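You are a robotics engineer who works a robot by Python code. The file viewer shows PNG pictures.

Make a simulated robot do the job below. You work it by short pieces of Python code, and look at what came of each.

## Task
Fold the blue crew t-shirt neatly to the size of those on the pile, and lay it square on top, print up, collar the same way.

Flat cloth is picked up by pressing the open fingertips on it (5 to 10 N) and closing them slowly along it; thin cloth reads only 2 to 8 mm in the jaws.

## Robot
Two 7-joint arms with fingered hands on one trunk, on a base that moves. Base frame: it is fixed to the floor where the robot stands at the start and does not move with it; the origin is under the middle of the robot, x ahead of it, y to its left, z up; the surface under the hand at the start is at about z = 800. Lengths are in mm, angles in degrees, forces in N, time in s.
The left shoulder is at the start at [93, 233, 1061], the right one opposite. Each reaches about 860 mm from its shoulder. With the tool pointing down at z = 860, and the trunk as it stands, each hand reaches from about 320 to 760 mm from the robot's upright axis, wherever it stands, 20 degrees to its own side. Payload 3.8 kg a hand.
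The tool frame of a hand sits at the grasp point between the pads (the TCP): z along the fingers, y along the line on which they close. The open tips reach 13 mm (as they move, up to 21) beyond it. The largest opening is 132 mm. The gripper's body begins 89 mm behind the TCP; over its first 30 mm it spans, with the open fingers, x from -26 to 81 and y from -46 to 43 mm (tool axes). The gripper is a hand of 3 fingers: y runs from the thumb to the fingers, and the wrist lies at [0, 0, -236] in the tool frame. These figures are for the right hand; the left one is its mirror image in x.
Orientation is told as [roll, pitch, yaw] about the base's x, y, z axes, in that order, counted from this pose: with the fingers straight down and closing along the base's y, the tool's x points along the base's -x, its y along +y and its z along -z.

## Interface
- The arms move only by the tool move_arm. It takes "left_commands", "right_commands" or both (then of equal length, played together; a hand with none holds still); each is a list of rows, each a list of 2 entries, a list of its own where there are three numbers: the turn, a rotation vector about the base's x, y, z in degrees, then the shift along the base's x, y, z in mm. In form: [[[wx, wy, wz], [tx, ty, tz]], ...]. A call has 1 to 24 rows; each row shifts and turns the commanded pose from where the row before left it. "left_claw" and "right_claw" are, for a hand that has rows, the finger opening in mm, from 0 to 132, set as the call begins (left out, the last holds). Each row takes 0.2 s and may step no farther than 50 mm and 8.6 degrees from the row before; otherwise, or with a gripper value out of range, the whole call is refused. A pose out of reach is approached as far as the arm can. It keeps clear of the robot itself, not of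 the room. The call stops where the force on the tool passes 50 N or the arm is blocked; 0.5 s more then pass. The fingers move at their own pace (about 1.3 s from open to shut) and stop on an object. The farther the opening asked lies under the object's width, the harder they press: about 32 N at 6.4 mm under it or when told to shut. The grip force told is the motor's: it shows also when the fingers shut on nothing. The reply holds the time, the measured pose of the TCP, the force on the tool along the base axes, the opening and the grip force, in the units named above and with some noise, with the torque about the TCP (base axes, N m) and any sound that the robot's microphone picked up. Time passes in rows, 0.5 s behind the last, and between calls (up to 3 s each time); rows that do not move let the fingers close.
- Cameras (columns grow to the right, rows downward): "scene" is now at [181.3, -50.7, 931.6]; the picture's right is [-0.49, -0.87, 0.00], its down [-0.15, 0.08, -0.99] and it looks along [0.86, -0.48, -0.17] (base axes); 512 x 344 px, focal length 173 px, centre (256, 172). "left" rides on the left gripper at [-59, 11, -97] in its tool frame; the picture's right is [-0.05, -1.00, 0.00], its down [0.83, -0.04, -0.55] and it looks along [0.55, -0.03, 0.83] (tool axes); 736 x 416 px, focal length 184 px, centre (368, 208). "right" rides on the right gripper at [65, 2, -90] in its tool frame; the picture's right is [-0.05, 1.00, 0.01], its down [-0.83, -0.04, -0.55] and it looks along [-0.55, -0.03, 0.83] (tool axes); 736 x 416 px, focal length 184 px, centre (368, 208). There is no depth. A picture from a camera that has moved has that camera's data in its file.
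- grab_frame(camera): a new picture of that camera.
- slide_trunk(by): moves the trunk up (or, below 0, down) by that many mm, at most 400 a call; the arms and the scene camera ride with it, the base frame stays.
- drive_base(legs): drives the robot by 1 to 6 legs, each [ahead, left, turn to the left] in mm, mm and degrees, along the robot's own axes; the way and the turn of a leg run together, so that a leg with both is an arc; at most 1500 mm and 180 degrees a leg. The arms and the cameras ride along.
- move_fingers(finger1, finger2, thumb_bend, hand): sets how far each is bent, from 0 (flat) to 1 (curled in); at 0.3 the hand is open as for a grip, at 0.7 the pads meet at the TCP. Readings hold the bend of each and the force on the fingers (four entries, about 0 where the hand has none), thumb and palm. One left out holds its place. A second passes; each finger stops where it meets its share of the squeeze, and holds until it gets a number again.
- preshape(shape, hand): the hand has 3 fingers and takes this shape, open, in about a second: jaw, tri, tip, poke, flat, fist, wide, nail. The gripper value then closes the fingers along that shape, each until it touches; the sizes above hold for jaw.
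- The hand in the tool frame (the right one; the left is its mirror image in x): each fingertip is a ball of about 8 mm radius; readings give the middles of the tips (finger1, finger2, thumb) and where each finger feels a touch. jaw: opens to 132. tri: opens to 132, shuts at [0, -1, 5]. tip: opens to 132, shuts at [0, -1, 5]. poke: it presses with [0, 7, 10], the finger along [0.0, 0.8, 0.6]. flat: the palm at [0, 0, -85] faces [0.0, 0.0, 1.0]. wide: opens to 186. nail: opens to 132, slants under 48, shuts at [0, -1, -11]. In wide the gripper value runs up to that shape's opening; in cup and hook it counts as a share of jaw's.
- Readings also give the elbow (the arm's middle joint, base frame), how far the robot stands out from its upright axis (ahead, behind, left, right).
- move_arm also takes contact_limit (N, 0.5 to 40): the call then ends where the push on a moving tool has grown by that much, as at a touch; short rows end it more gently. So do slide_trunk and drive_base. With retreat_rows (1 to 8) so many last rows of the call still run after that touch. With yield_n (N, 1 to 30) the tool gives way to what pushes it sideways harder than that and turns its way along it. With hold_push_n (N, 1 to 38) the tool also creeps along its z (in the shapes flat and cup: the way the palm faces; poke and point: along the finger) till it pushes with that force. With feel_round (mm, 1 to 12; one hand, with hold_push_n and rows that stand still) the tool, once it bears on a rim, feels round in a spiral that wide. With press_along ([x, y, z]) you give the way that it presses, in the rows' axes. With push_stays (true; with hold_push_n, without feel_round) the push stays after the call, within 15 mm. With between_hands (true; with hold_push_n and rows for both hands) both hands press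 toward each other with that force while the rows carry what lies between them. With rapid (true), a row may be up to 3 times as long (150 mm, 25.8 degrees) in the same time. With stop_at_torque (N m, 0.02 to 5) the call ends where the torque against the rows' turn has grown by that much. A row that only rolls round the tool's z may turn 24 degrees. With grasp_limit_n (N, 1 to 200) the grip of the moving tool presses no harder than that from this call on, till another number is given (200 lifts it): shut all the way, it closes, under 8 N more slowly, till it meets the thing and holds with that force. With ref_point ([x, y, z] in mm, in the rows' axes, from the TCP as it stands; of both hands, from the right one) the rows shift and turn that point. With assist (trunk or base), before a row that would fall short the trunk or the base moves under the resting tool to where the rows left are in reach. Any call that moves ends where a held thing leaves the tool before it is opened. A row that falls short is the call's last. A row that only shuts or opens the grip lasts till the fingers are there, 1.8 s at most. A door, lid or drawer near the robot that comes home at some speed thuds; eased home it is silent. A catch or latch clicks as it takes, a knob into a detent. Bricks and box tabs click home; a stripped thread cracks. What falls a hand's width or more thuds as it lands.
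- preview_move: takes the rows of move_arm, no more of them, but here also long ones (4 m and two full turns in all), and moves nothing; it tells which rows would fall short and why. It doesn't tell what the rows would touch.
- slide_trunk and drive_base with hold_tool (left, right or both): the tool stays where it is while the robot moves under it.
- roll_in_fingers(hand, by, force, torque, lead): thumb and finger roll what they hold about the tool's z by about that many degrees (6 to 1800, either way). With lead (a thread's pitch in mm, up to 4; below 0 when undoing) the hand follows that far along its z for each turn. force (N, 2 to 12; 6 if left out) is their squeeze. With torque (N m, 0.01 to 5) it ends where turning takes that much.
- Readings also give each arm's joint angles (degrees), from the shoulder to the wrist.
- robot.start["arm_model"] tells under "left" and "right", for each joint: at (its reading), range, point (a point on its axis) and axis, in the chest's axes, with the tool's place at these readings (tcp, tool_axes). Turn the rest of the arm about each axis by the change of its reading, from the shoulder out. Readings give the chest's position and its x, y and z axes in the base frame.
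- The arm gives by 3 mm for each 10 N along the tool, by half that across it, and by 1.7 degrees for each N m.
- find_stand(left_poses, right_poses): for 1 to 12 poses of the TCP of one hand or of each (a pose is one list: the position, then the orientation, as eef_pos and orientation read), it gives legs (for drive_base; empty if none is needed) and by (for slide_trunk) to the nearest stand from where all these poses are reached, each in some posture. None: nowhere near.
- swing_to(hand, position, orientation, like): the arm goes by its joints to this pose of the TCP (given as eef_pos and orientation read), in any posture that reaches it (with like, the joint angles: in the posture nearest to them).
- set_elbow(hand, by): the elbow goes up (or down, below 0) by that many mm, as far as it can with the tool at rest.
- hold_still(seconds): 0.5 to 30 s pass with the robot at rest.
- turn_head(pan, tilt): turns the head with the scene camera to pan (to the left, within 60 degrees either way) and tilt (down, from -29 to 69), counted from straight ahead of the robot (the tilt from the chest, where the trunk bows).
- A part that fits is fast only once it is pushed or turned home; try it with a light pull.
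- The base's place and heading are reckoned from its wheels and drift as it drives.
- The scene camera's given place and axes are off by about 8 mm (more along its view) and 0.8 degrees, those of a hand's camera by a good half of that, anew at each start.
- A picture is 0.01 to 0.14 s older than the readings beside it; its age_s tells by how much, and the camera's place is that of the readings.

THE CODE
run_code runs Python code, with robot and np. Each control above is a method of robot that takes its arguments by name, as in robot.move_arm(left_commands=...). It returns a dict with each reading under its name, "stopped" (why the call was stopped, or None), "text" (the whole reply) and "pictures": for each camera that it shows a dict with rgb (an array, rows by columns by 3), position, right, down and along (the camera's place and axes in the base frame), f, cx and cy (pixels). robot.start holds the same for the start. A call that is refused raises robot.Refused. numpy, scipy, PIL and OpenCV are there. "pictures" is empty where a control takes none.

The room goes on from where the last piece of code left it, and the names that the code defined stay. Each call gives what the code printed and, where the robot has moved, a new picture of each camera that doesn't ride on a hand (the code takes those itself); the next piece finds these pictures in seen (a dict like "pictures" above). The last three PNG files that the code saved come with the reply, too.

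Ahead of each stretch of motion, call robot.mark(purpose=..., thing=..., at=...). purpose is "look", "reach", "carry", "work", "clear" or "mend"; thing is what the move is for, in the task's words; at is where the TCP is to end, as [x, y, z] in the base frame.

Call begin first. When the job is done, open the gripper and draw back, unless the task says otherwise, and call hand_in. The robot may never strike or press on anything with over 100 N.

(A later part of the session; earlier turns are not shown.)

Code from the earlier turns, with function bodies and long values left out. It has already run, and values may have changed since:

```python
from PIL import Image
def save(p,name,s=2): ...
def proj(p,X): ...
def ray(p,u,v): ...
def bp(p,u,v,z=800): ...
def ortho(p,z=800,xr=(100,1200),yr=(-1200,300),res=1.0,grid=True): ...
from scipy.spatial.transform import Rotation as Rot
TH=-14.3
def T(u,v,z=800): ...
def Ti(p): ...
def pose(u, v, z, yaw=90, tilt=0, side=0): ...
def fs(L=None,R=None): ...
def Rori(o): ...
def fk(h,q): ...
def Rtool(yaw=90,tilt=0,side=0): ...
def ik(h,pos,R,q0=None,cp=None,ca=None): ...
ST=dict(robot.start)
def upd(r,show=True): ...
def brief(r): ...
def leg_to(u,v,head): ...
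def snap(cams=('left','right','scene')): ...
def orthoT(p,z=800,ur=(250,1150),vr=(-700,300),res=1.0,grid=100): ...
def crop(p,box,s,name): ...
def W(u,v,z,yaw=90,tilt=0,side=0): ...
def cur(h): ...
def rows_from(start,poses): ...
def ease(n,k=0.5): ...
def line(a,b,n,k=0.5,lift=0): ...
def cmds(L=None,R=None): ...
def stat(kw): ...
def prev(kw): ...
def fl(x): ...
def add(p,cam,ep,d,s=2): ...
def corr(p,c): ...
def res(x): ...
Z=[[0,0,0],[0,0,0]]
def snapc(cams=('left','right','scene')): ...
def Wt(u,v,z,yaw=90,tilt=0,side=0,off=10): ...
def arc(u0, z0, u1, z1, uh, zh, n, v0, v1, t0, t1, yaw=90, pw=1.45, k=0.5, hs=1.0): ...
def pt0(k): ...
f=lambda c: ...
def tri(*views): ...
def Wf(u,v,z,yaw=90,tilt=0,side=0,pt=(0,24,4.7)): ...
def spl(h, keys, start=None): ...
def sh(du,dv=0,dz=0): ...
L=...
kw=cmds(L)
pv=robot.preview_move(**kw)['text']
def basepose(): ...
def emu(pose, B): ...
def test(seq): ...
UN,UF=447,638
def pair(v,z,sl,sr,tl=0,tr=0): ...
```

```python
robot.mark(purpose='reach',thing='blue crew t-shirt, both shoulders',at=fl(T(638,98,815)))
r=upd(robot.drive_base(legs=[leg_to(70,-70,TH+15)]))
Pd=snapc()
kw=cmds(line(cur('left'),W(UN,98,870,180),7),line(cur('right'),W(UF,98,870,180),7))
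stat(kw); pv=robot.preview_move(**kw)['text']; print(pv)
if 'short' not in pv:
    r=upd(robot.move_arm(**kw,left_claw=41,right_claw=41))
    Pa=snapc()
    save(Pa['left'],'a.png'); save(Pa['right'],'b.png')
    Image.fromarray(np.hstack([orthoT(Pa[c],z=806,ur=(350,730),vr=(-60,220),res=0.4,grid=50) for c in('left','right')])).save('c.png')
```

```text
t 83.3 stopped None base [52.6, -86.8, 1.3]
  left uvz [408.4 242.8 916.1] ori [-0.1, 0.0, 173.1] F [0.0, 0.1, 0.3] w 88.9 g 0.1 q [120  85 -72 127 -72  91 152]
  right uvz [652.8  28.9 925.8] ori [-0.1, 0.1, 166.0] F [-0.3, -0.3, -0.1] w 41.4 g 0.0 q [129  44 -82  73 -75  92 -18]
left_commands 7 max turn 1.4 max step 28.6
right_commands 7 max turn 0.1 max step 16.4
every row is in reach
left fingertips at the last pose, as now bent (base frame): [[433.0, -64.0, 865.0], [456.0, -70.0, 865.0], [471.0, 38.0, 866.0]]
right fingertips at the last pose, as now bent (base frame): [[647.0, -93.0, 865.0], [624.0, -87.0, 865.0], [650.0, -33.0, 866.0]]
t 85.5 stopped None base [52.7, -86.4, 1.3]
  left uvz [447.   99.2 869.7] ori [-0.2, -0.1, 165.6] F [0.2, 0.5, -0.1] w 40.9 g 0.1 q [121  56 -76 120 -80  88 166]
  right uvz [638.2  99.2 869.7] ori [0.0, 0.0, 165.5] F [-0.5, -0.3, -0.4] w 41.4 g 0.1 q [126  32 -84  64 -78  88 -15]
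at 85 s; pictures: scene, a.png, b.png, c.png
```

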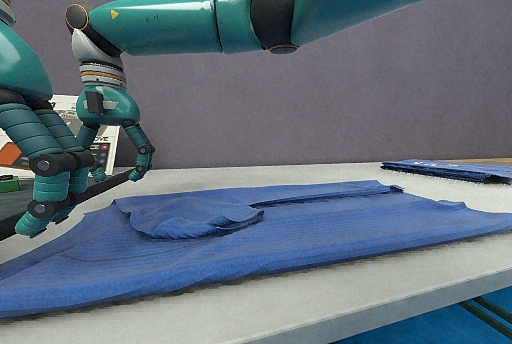

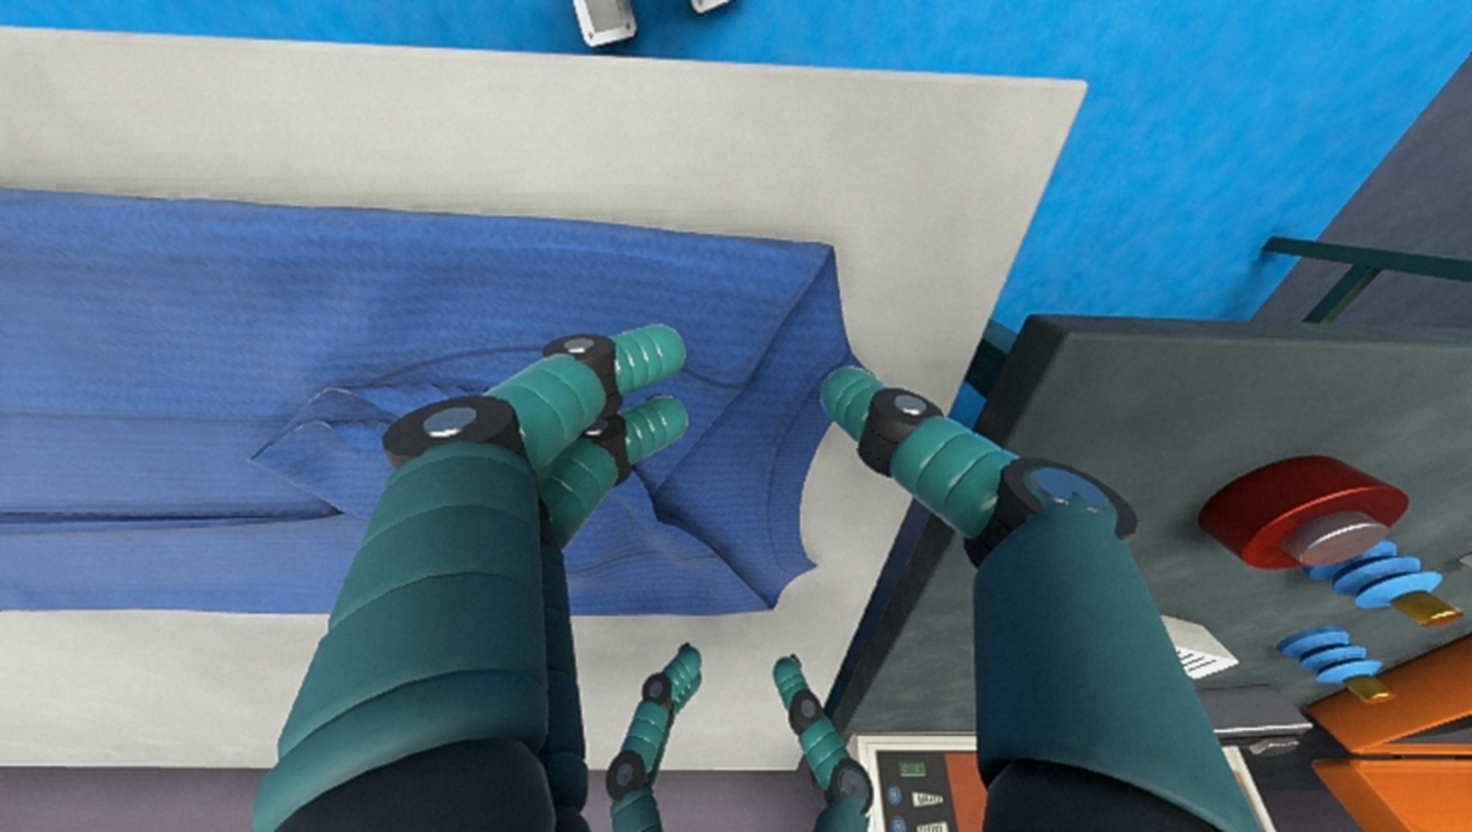

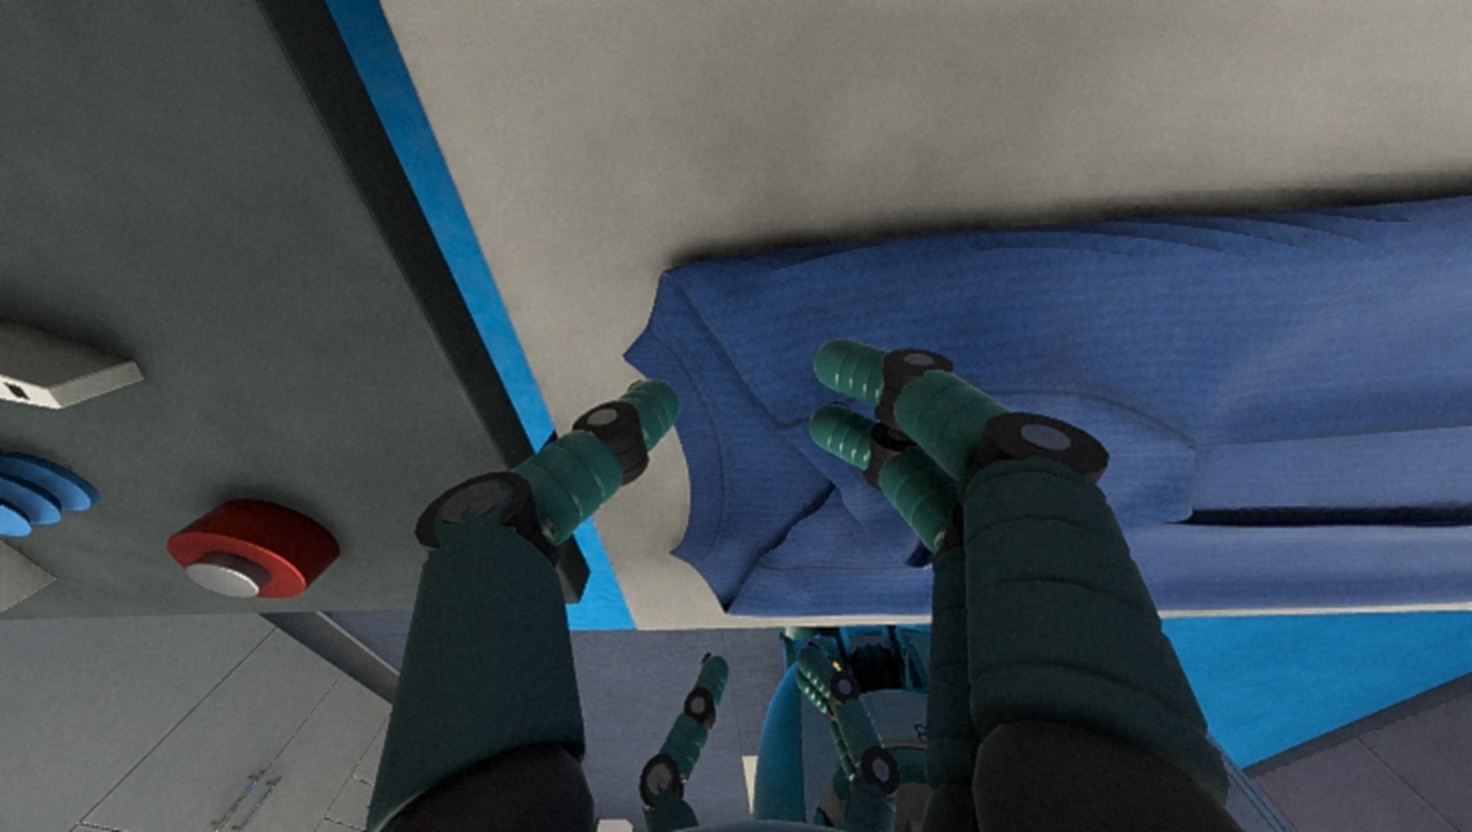

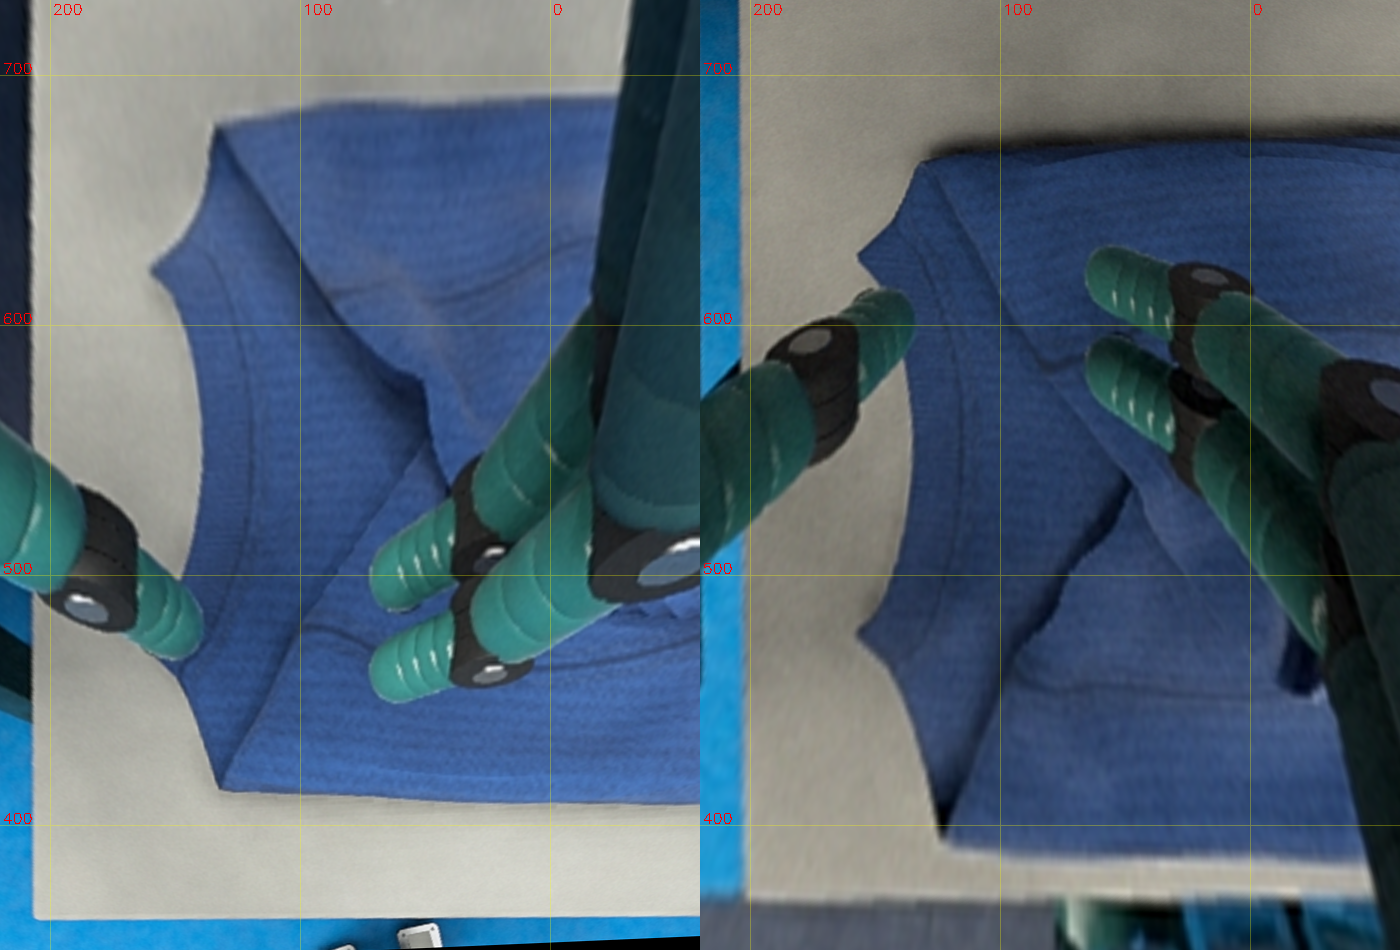

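```python
def curB():
    x,y,h=ST['robot x, y, heading']; p=Ti([x,y,0]); return (p[0],p[1],h-TH)
print(curB())
for YL in(180,170):
  def pair(v,z,sl,sr,tl=0,tr=0): return Wt(UN,v,z,YL,tl,sl),Wt(UF,v,z,180,tr,sr)
  for B2 in[(70,-435,15.6),(70,-460,15.6)]:
    B1=curB(); sl=25; print(YL,B2)
    seq=[(B1,*pair(105,805,0,0)),(B1,*pair(30,930,sl/3,15)),(B1,*pair(-50,1020,sl*2/3,30)),(B1,*pair(-115,1060,sl,40)),
         (B2,*pair(-115,1060,sl,40)),(B2,*pair(-206,1085,sl+5,42)),(B2,*pair(-350,960,38,45)),(B2,*pair(-494,830,45,45)),(B2,*pair(-494,830,0,0)),(B2,*pair(-570,815,0,0))]
    test(seq)
```

```text
(np.float64(72.40784374438701), np.float64(-70.70611122306497), 15.600000000000001)
180 (70, -435, 15.6)
every row is in reach
180 (70, -460, 15.6)
every row is in reach
170 (70, -435, 15.6)
every row is in reach
170 (70, -460, 15.6)
every row is in reach
at 85 s; pictures: scene
```

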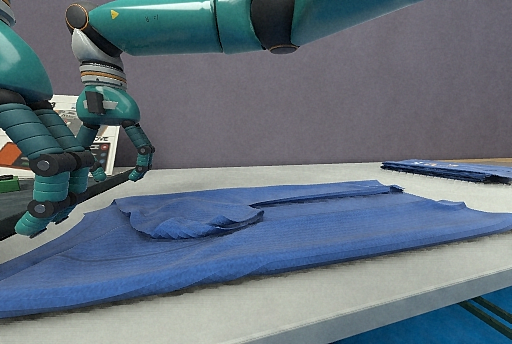

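```python
YL=175
kw=cmds(line(cur('left'),W(UN,105,821,YL),4),line(cur('right'),W(UF,104,821,180),4))
r=upd(robot.move_arm(**kw))
r=upd(robot.move_arm(left_commands=[Z]*5,right_commands=[Z]*5,hold_push_n=7))
Pa=snapc(('left','right'))
robot.mark(purpose='work',thing='blue crew t-shirt: pinch both shoulders',at=fl(T(UF,88,814)))
rows=[Z]+[sh(0,-3.2)]*5+[Z]*3
r=upd(robot.move_arm(left_commands=rows,right_commands=rows,hold_push_n=7,left_claw=0,right_claw=0,grasp_limit_n=7.5))
print(r['left_fingertips'],r['right_fingertips'])
Pb=snapc()
def two(P_,name,box=(230,70,510,310),s=3):
    ims=[np.array(Image.fromarray(P_[c]['rgb']).crop(box).resize(((box[2]-box[0])*s,(box[3]-box[1])*s),Image.BICUBIC)) for c in('left','right')]
    Image.fromarray(np.hstack(ims)).save(name)
two(Pa,'a.png'); two(Pb,'b.png'); save(Pb['scene'],'c.png',3)
```

```text
t 86.8 stopped None base [52.7, -86.4, 1.3]
  left uvz [447.3 104.7 820.6] ori [0.2, 0.1, 160.7] F [0.1, 0.3, 0.1] w 40.9 g 0.0 q [115  55 -78 122 -87  84 161]
  right uvz [638.5 103.8 820.8] ori [0.1, 0.0, 166.0] F [-0.4, 0.1, -0.1] w 41.4 g 0.2 q [122  30 -85  64 -81  84 -16]
t 88.3 stopped None base [52.7, -86.4, 1.3]
  left uvz [446.9 104.1 814.9] ori [0.6, 0.2, 160.7] F [-0.6, 0.4, 7.7] w 40.3 g 0.0 q [114  55 -79 122 -88  83 161]
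  right uvz [638.3 103.4 815.4] ori [0.3, 0.1, 166.0] F [0.0, -0.9, 6.4] w 41.7 g 0.0 q [122  30 -86  63 -81  84 -16]
t 90.6 stopped None base [52.7, -86.4, 1.3]
  left uvz [447.1  87.7 816.4] ori [0.4, 0.4, 160.7] F [-0.6, -1.5, 7.9] w 0.0 g 0.1 q [115  52 -79 121 -88  84 163]
  right uvz [638.   87.4 816.1] ori [0.1, 0.0, 166.1] F [-1.4, -1.2, 8.0] w 0.0 g 4.3 q [122  33 -86  68 -81  83 -15]
[[-11.9, 7.1, 6.3], [11.9, 6.4, 7.5], [0.7, -13.6, 4.7]] [[11.6, 10.0, 5.4], [-12.2, 5.0, 5.9], [0.0, -8.9, 4.2]]
at 91 s; pictures: scene, a.png, b.png, c.png
```

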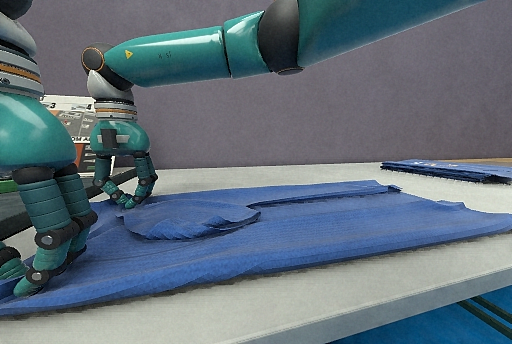

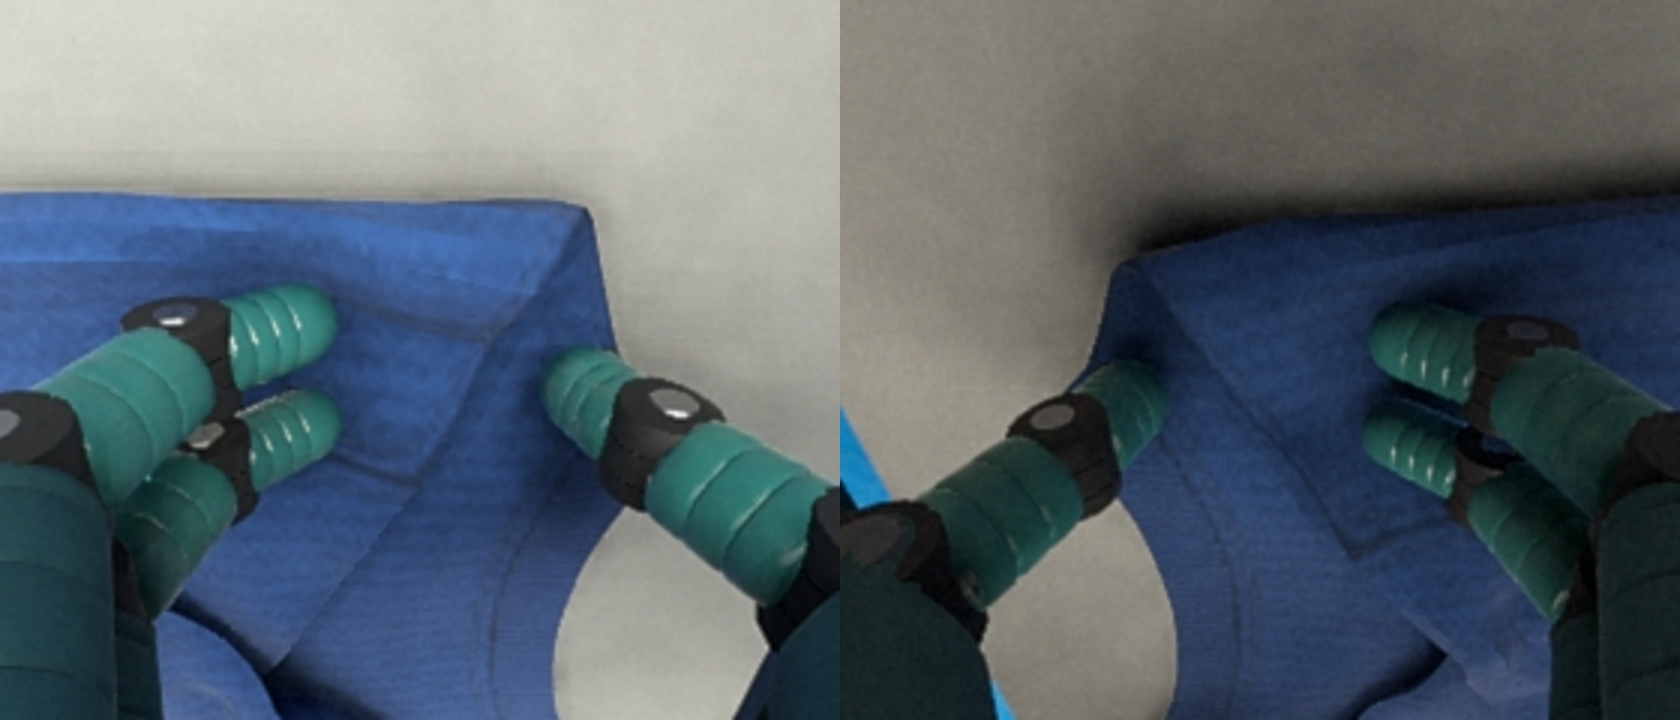

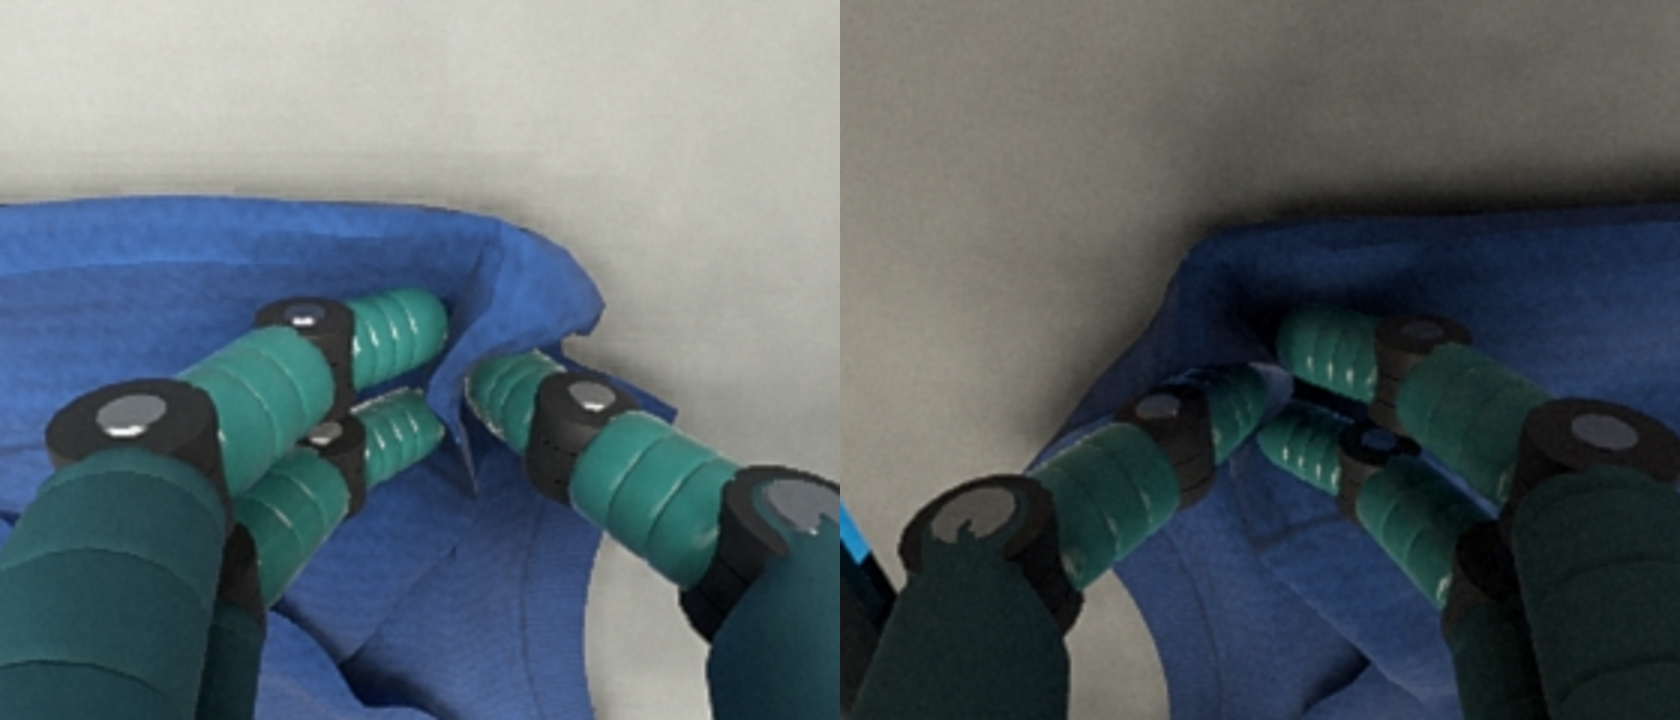

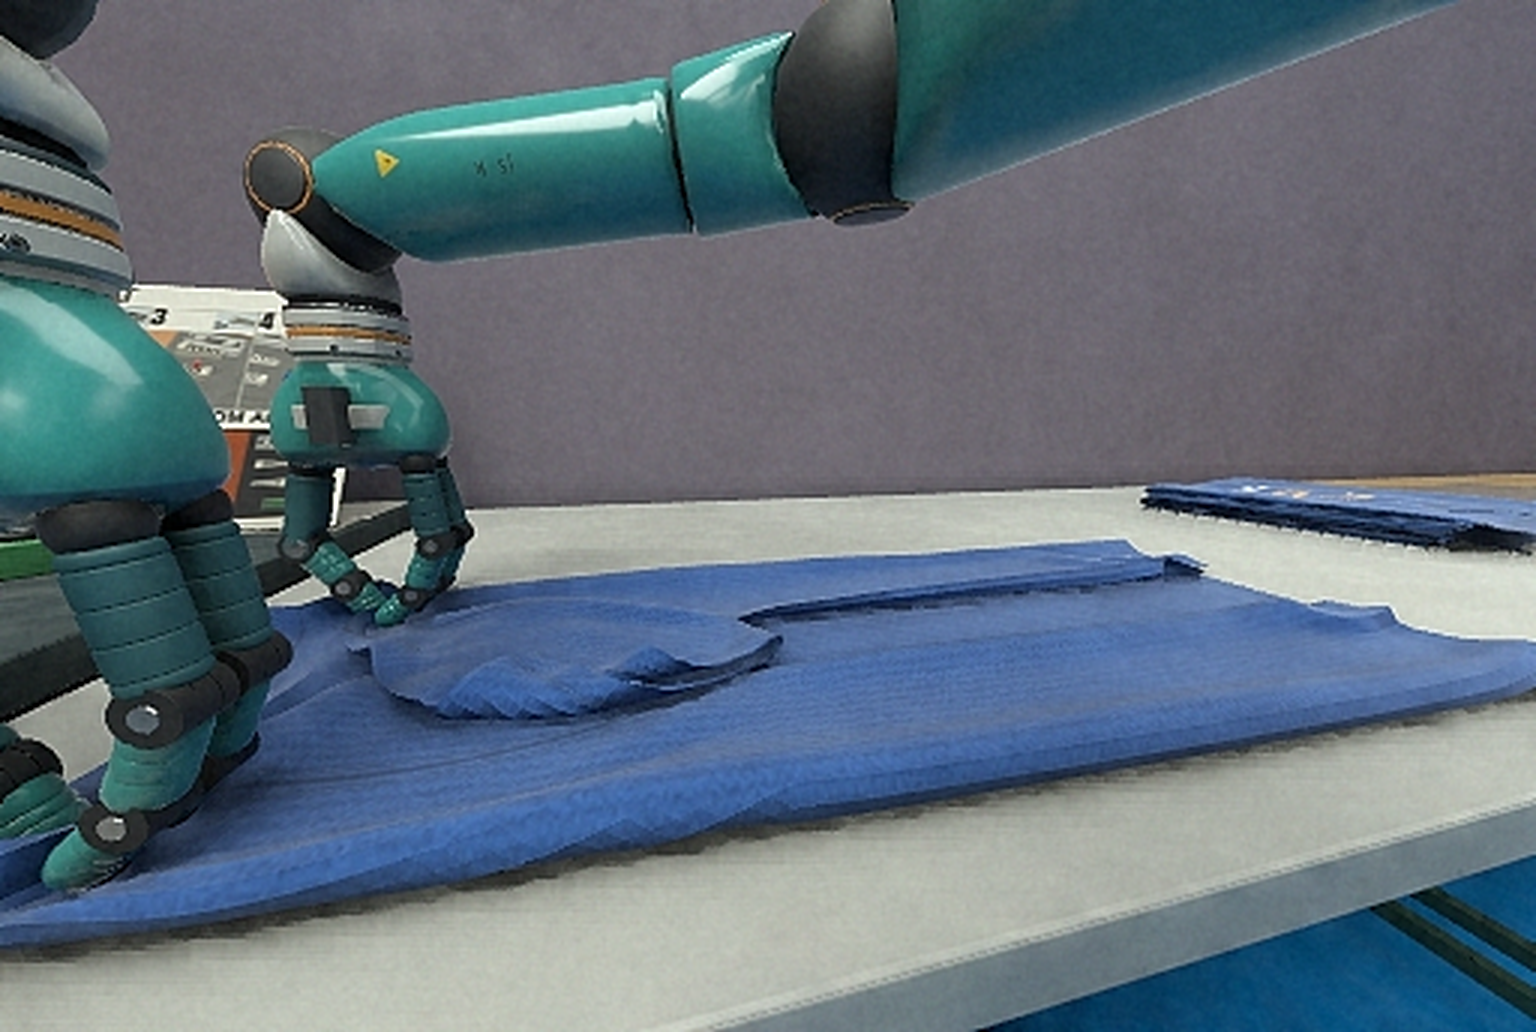

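```python
robot.mark(purpose='work',thing='blue crew t-shirt: fold the collar half over onto the hem',at=fl(T(UF,-494,835)))
def pair(v,z,sl,sr,tl=0,tr=0): return Wt(UN,v,z,YL,tl,sl),Wt(UF,v,z,180,tr,sr)
a=pair(70,858,4,6)
L=[cur('left')]*2+line(cur('left'),a[0],4); Rr=[cur('right')]*2+line(cur('right'),a[1],4)
r=upd(robot.move_arm(**cmds(L,Rr),left_claw=0,right_claw=0,grasp_limit_n=15))
print(r['left_fingertips'],r['right_fingertips'])
Pb=snapc()
save(Pb['left'],'a.png'); save(Pb['right'],'b.png'); save(Pb['scene'],'c.png',3)
```

```text
t 92.4 stopped None base [52.7, -86.4, 1.3]
  left uvz [446.5  70.9 864.4] ori [-4.2, -0.6, 160.8] F [0.0, 0.3, -0.4] w 0.0 g 15.4 q [122  48 -76 118 -81  91 166]
  right uvz [637.7  69.4 864.6] ori [-5.8, 0.1, 165.8] F [-0.3, 0.2, -0.1] w 0.0 g 14.6 q [123  42 -82  77 -79  82 -13]
[[-11.8, 3.5, 4.5], [12.5, 3.4, 4.3], [0.1, -12.1, 3.5]] [[12.4, 5.7, 3.5], [-11.8, 5.0, 5.4], [-0.1, -5.3, 3.7]]
at 92 s; pictures: scene, a.png, b.png, c.png
```

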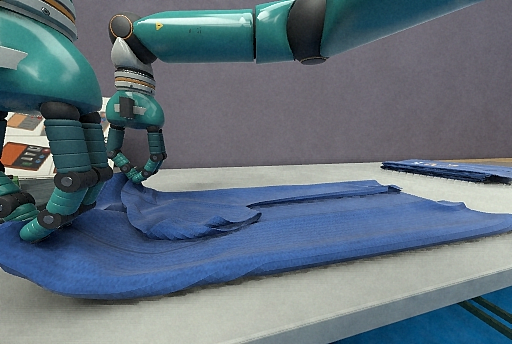

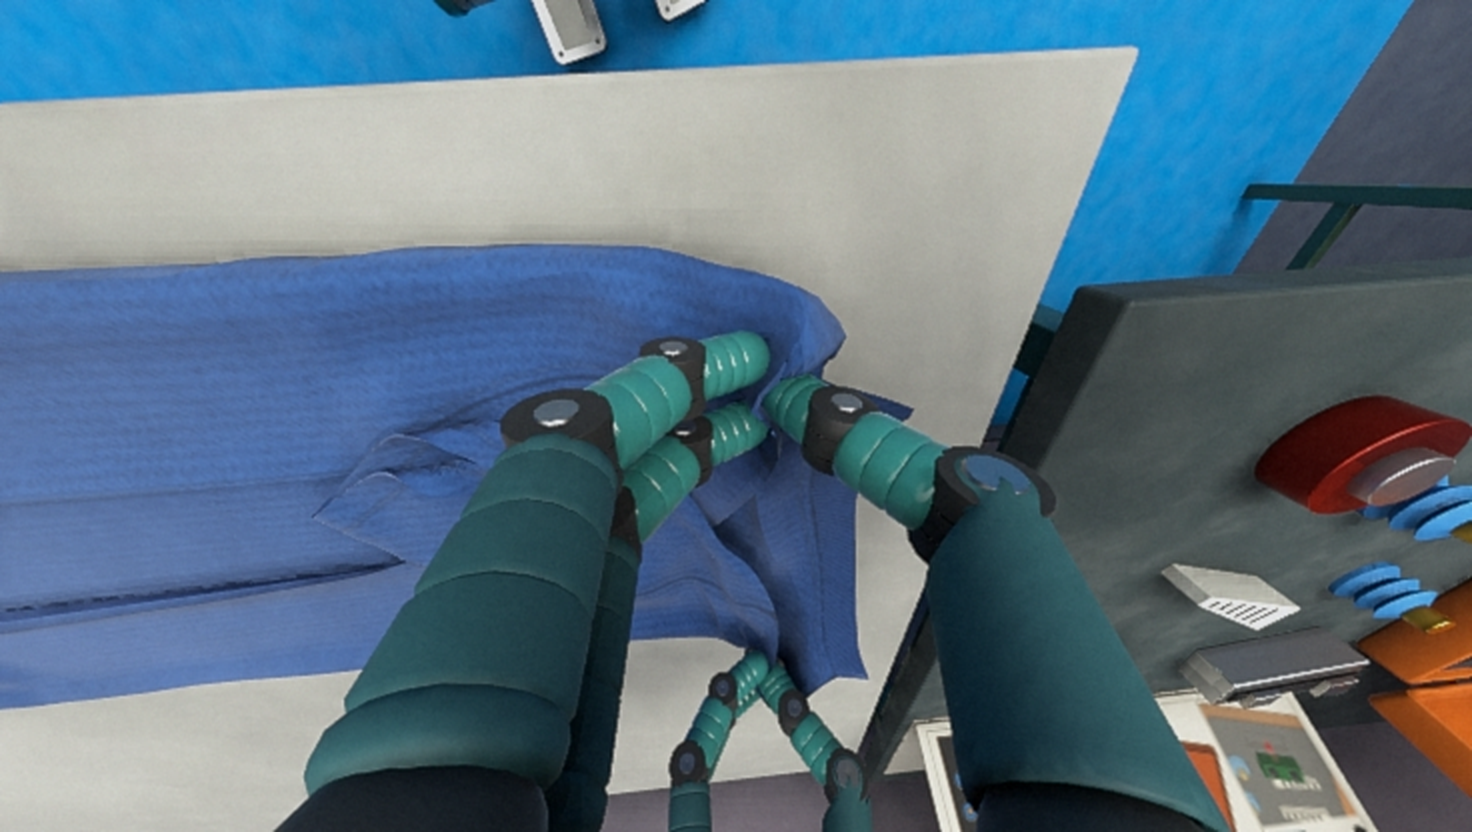

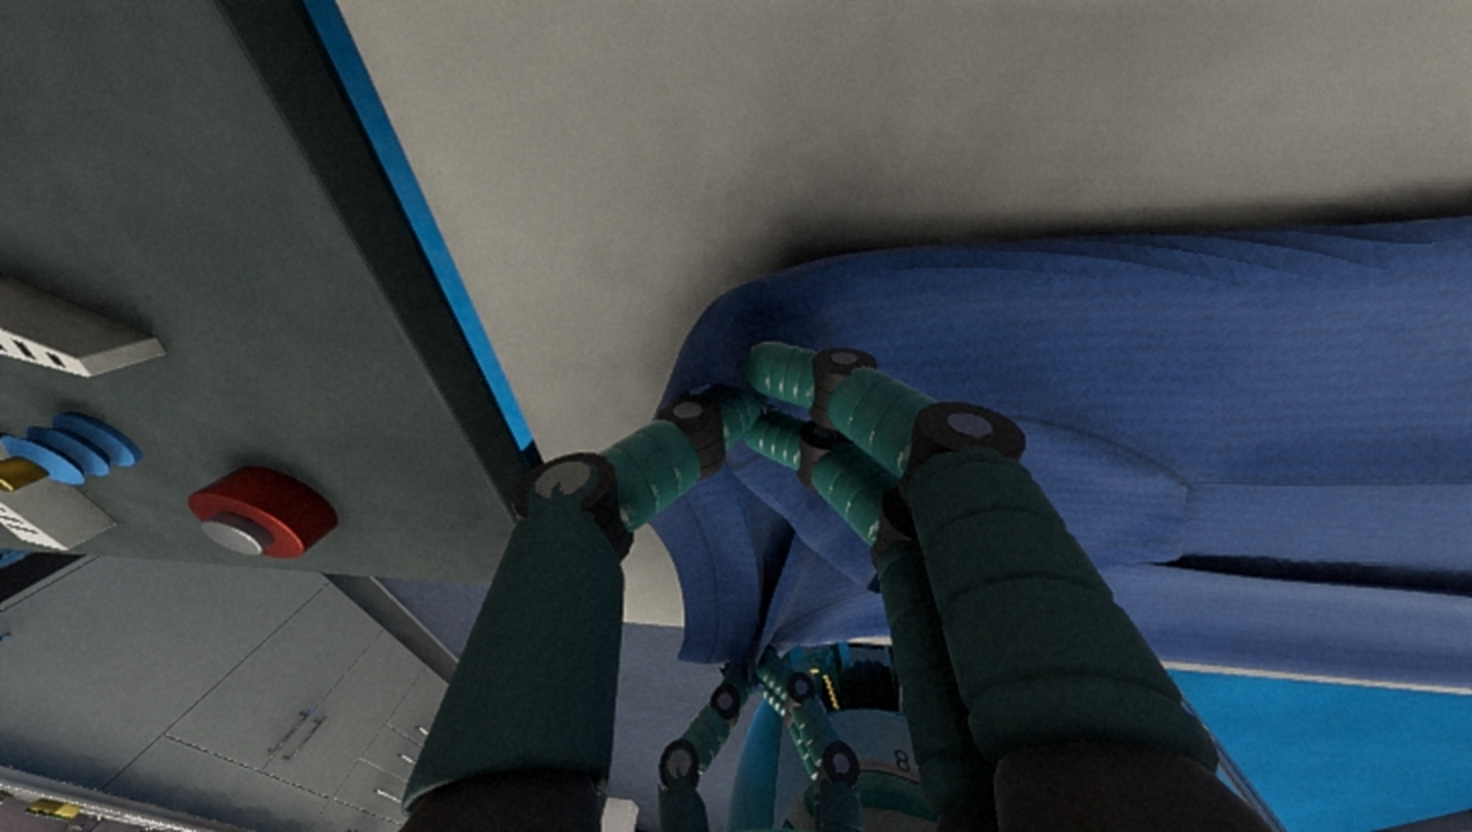

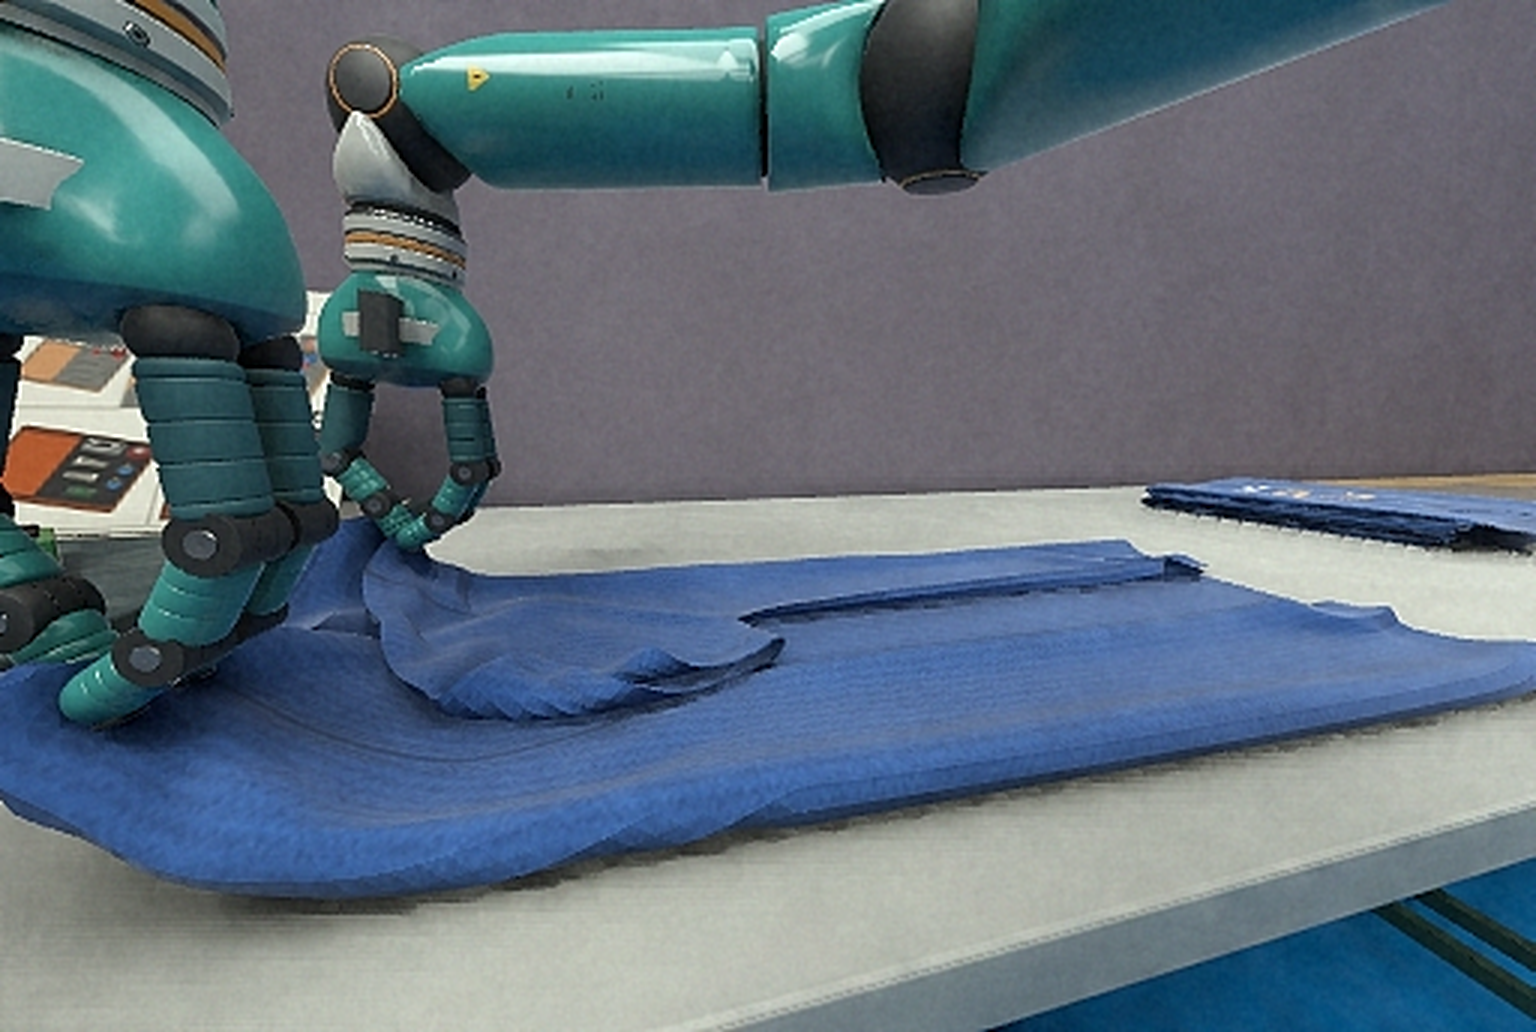

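```python
B1=curB()
for vp,zp,sl,sr in[(-55,1038,25,45),(-80,1056,25,45)]:
  for B2 in[(72,-435,15.6),(90,-440,15.6)]:
    print(vp,B2)
    seq=[(B1,*pair(20,950,sl/2,25)),(B1,*pair(vp,zp,sl,sr)),
         (B2,*pair(vp,zp,sl,sr)),(B2,*pair(-203,1090,sl+5,45)),(B2,*pair(-350,965,38,45)),(B2,*pair(-494,835,45,45)),(B2,*pair(-494,830,0,0)),(B2,*pair(-570,815,0,0))]
    test(seq)
```

```text
-55 (72, -435, 15.6)
every row is in reach
-55 (90, -440, 15.6)
every row is in reach
-80 (72, -435, 15.6)
every row is in reach
-80 (90, -440, 15.6)
every row is in reach
at 92 s; pictures: scene
```

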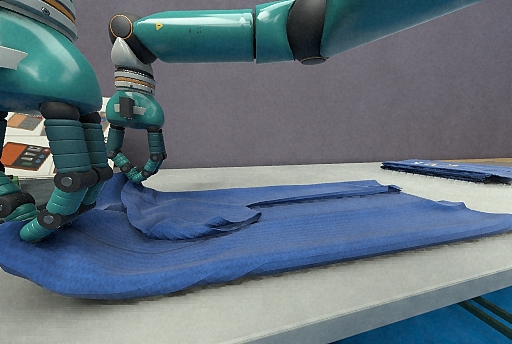

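```python
k1,k2,k3=pair(40,915,10,17),pair(-5,982,18,32),pair(-55,1036,25,45)
L=spl('left',[(3,k1[0]),(6,k2[0]),(9,k3[0])]); Rr=spl('right',[(3,k1[1]),(6,k2[1]),(9,k3[1])])
kw=cmds(L,Rr); stat(kw); pv=robot.preview_move(**kw)['text']; print(pv)
if 'short' not in pv:
    r=upd(robot.move_arm(**kw))
    Pb=snapc()
    save(Pb['left'],'a.png'); save(Pb['right'],'b.png'); save(Pb['scene'],'c.png',3)
```

```text
left_commands 9 max turn 2.7 max step 28.0
right_commands 9 max turn 5.0 max step 28.0
every row is in reach
left fingertips at the last pose, as now bent (base frame): [[407.0, -167.0, 1040.0], [430.0, -173.0, 1040.0], [423.0, -157.0, 1046.0]]
right fingertips at the last pose, as now bent (base frame): [[614.0, -223.0, 1036.0], [591.0, -215.0, 1036.0], [604.0, -212.0, 1044.0]]
t 94.7 stopped None base [52.7, -86.4, 1.3]
  left uvz [ 447.4  -60.2 1044.8] ori [-24.7, -1.9, 161.3] F [0.2, 0.8, -0.4] w 0.0 g 15.0 q [160  17 -86  77 -56 110 160]
  right uvz [ 638.   -62.5 1043.2] ori [-45.4, -0.3, 165.5] F [-0.6, 0.1, -1.2] w 0.0 g 15.4 q [111  84 -57 100 -54  66 -30]
at 95 s; pictures: scene, a.png, b.png, c.png
```

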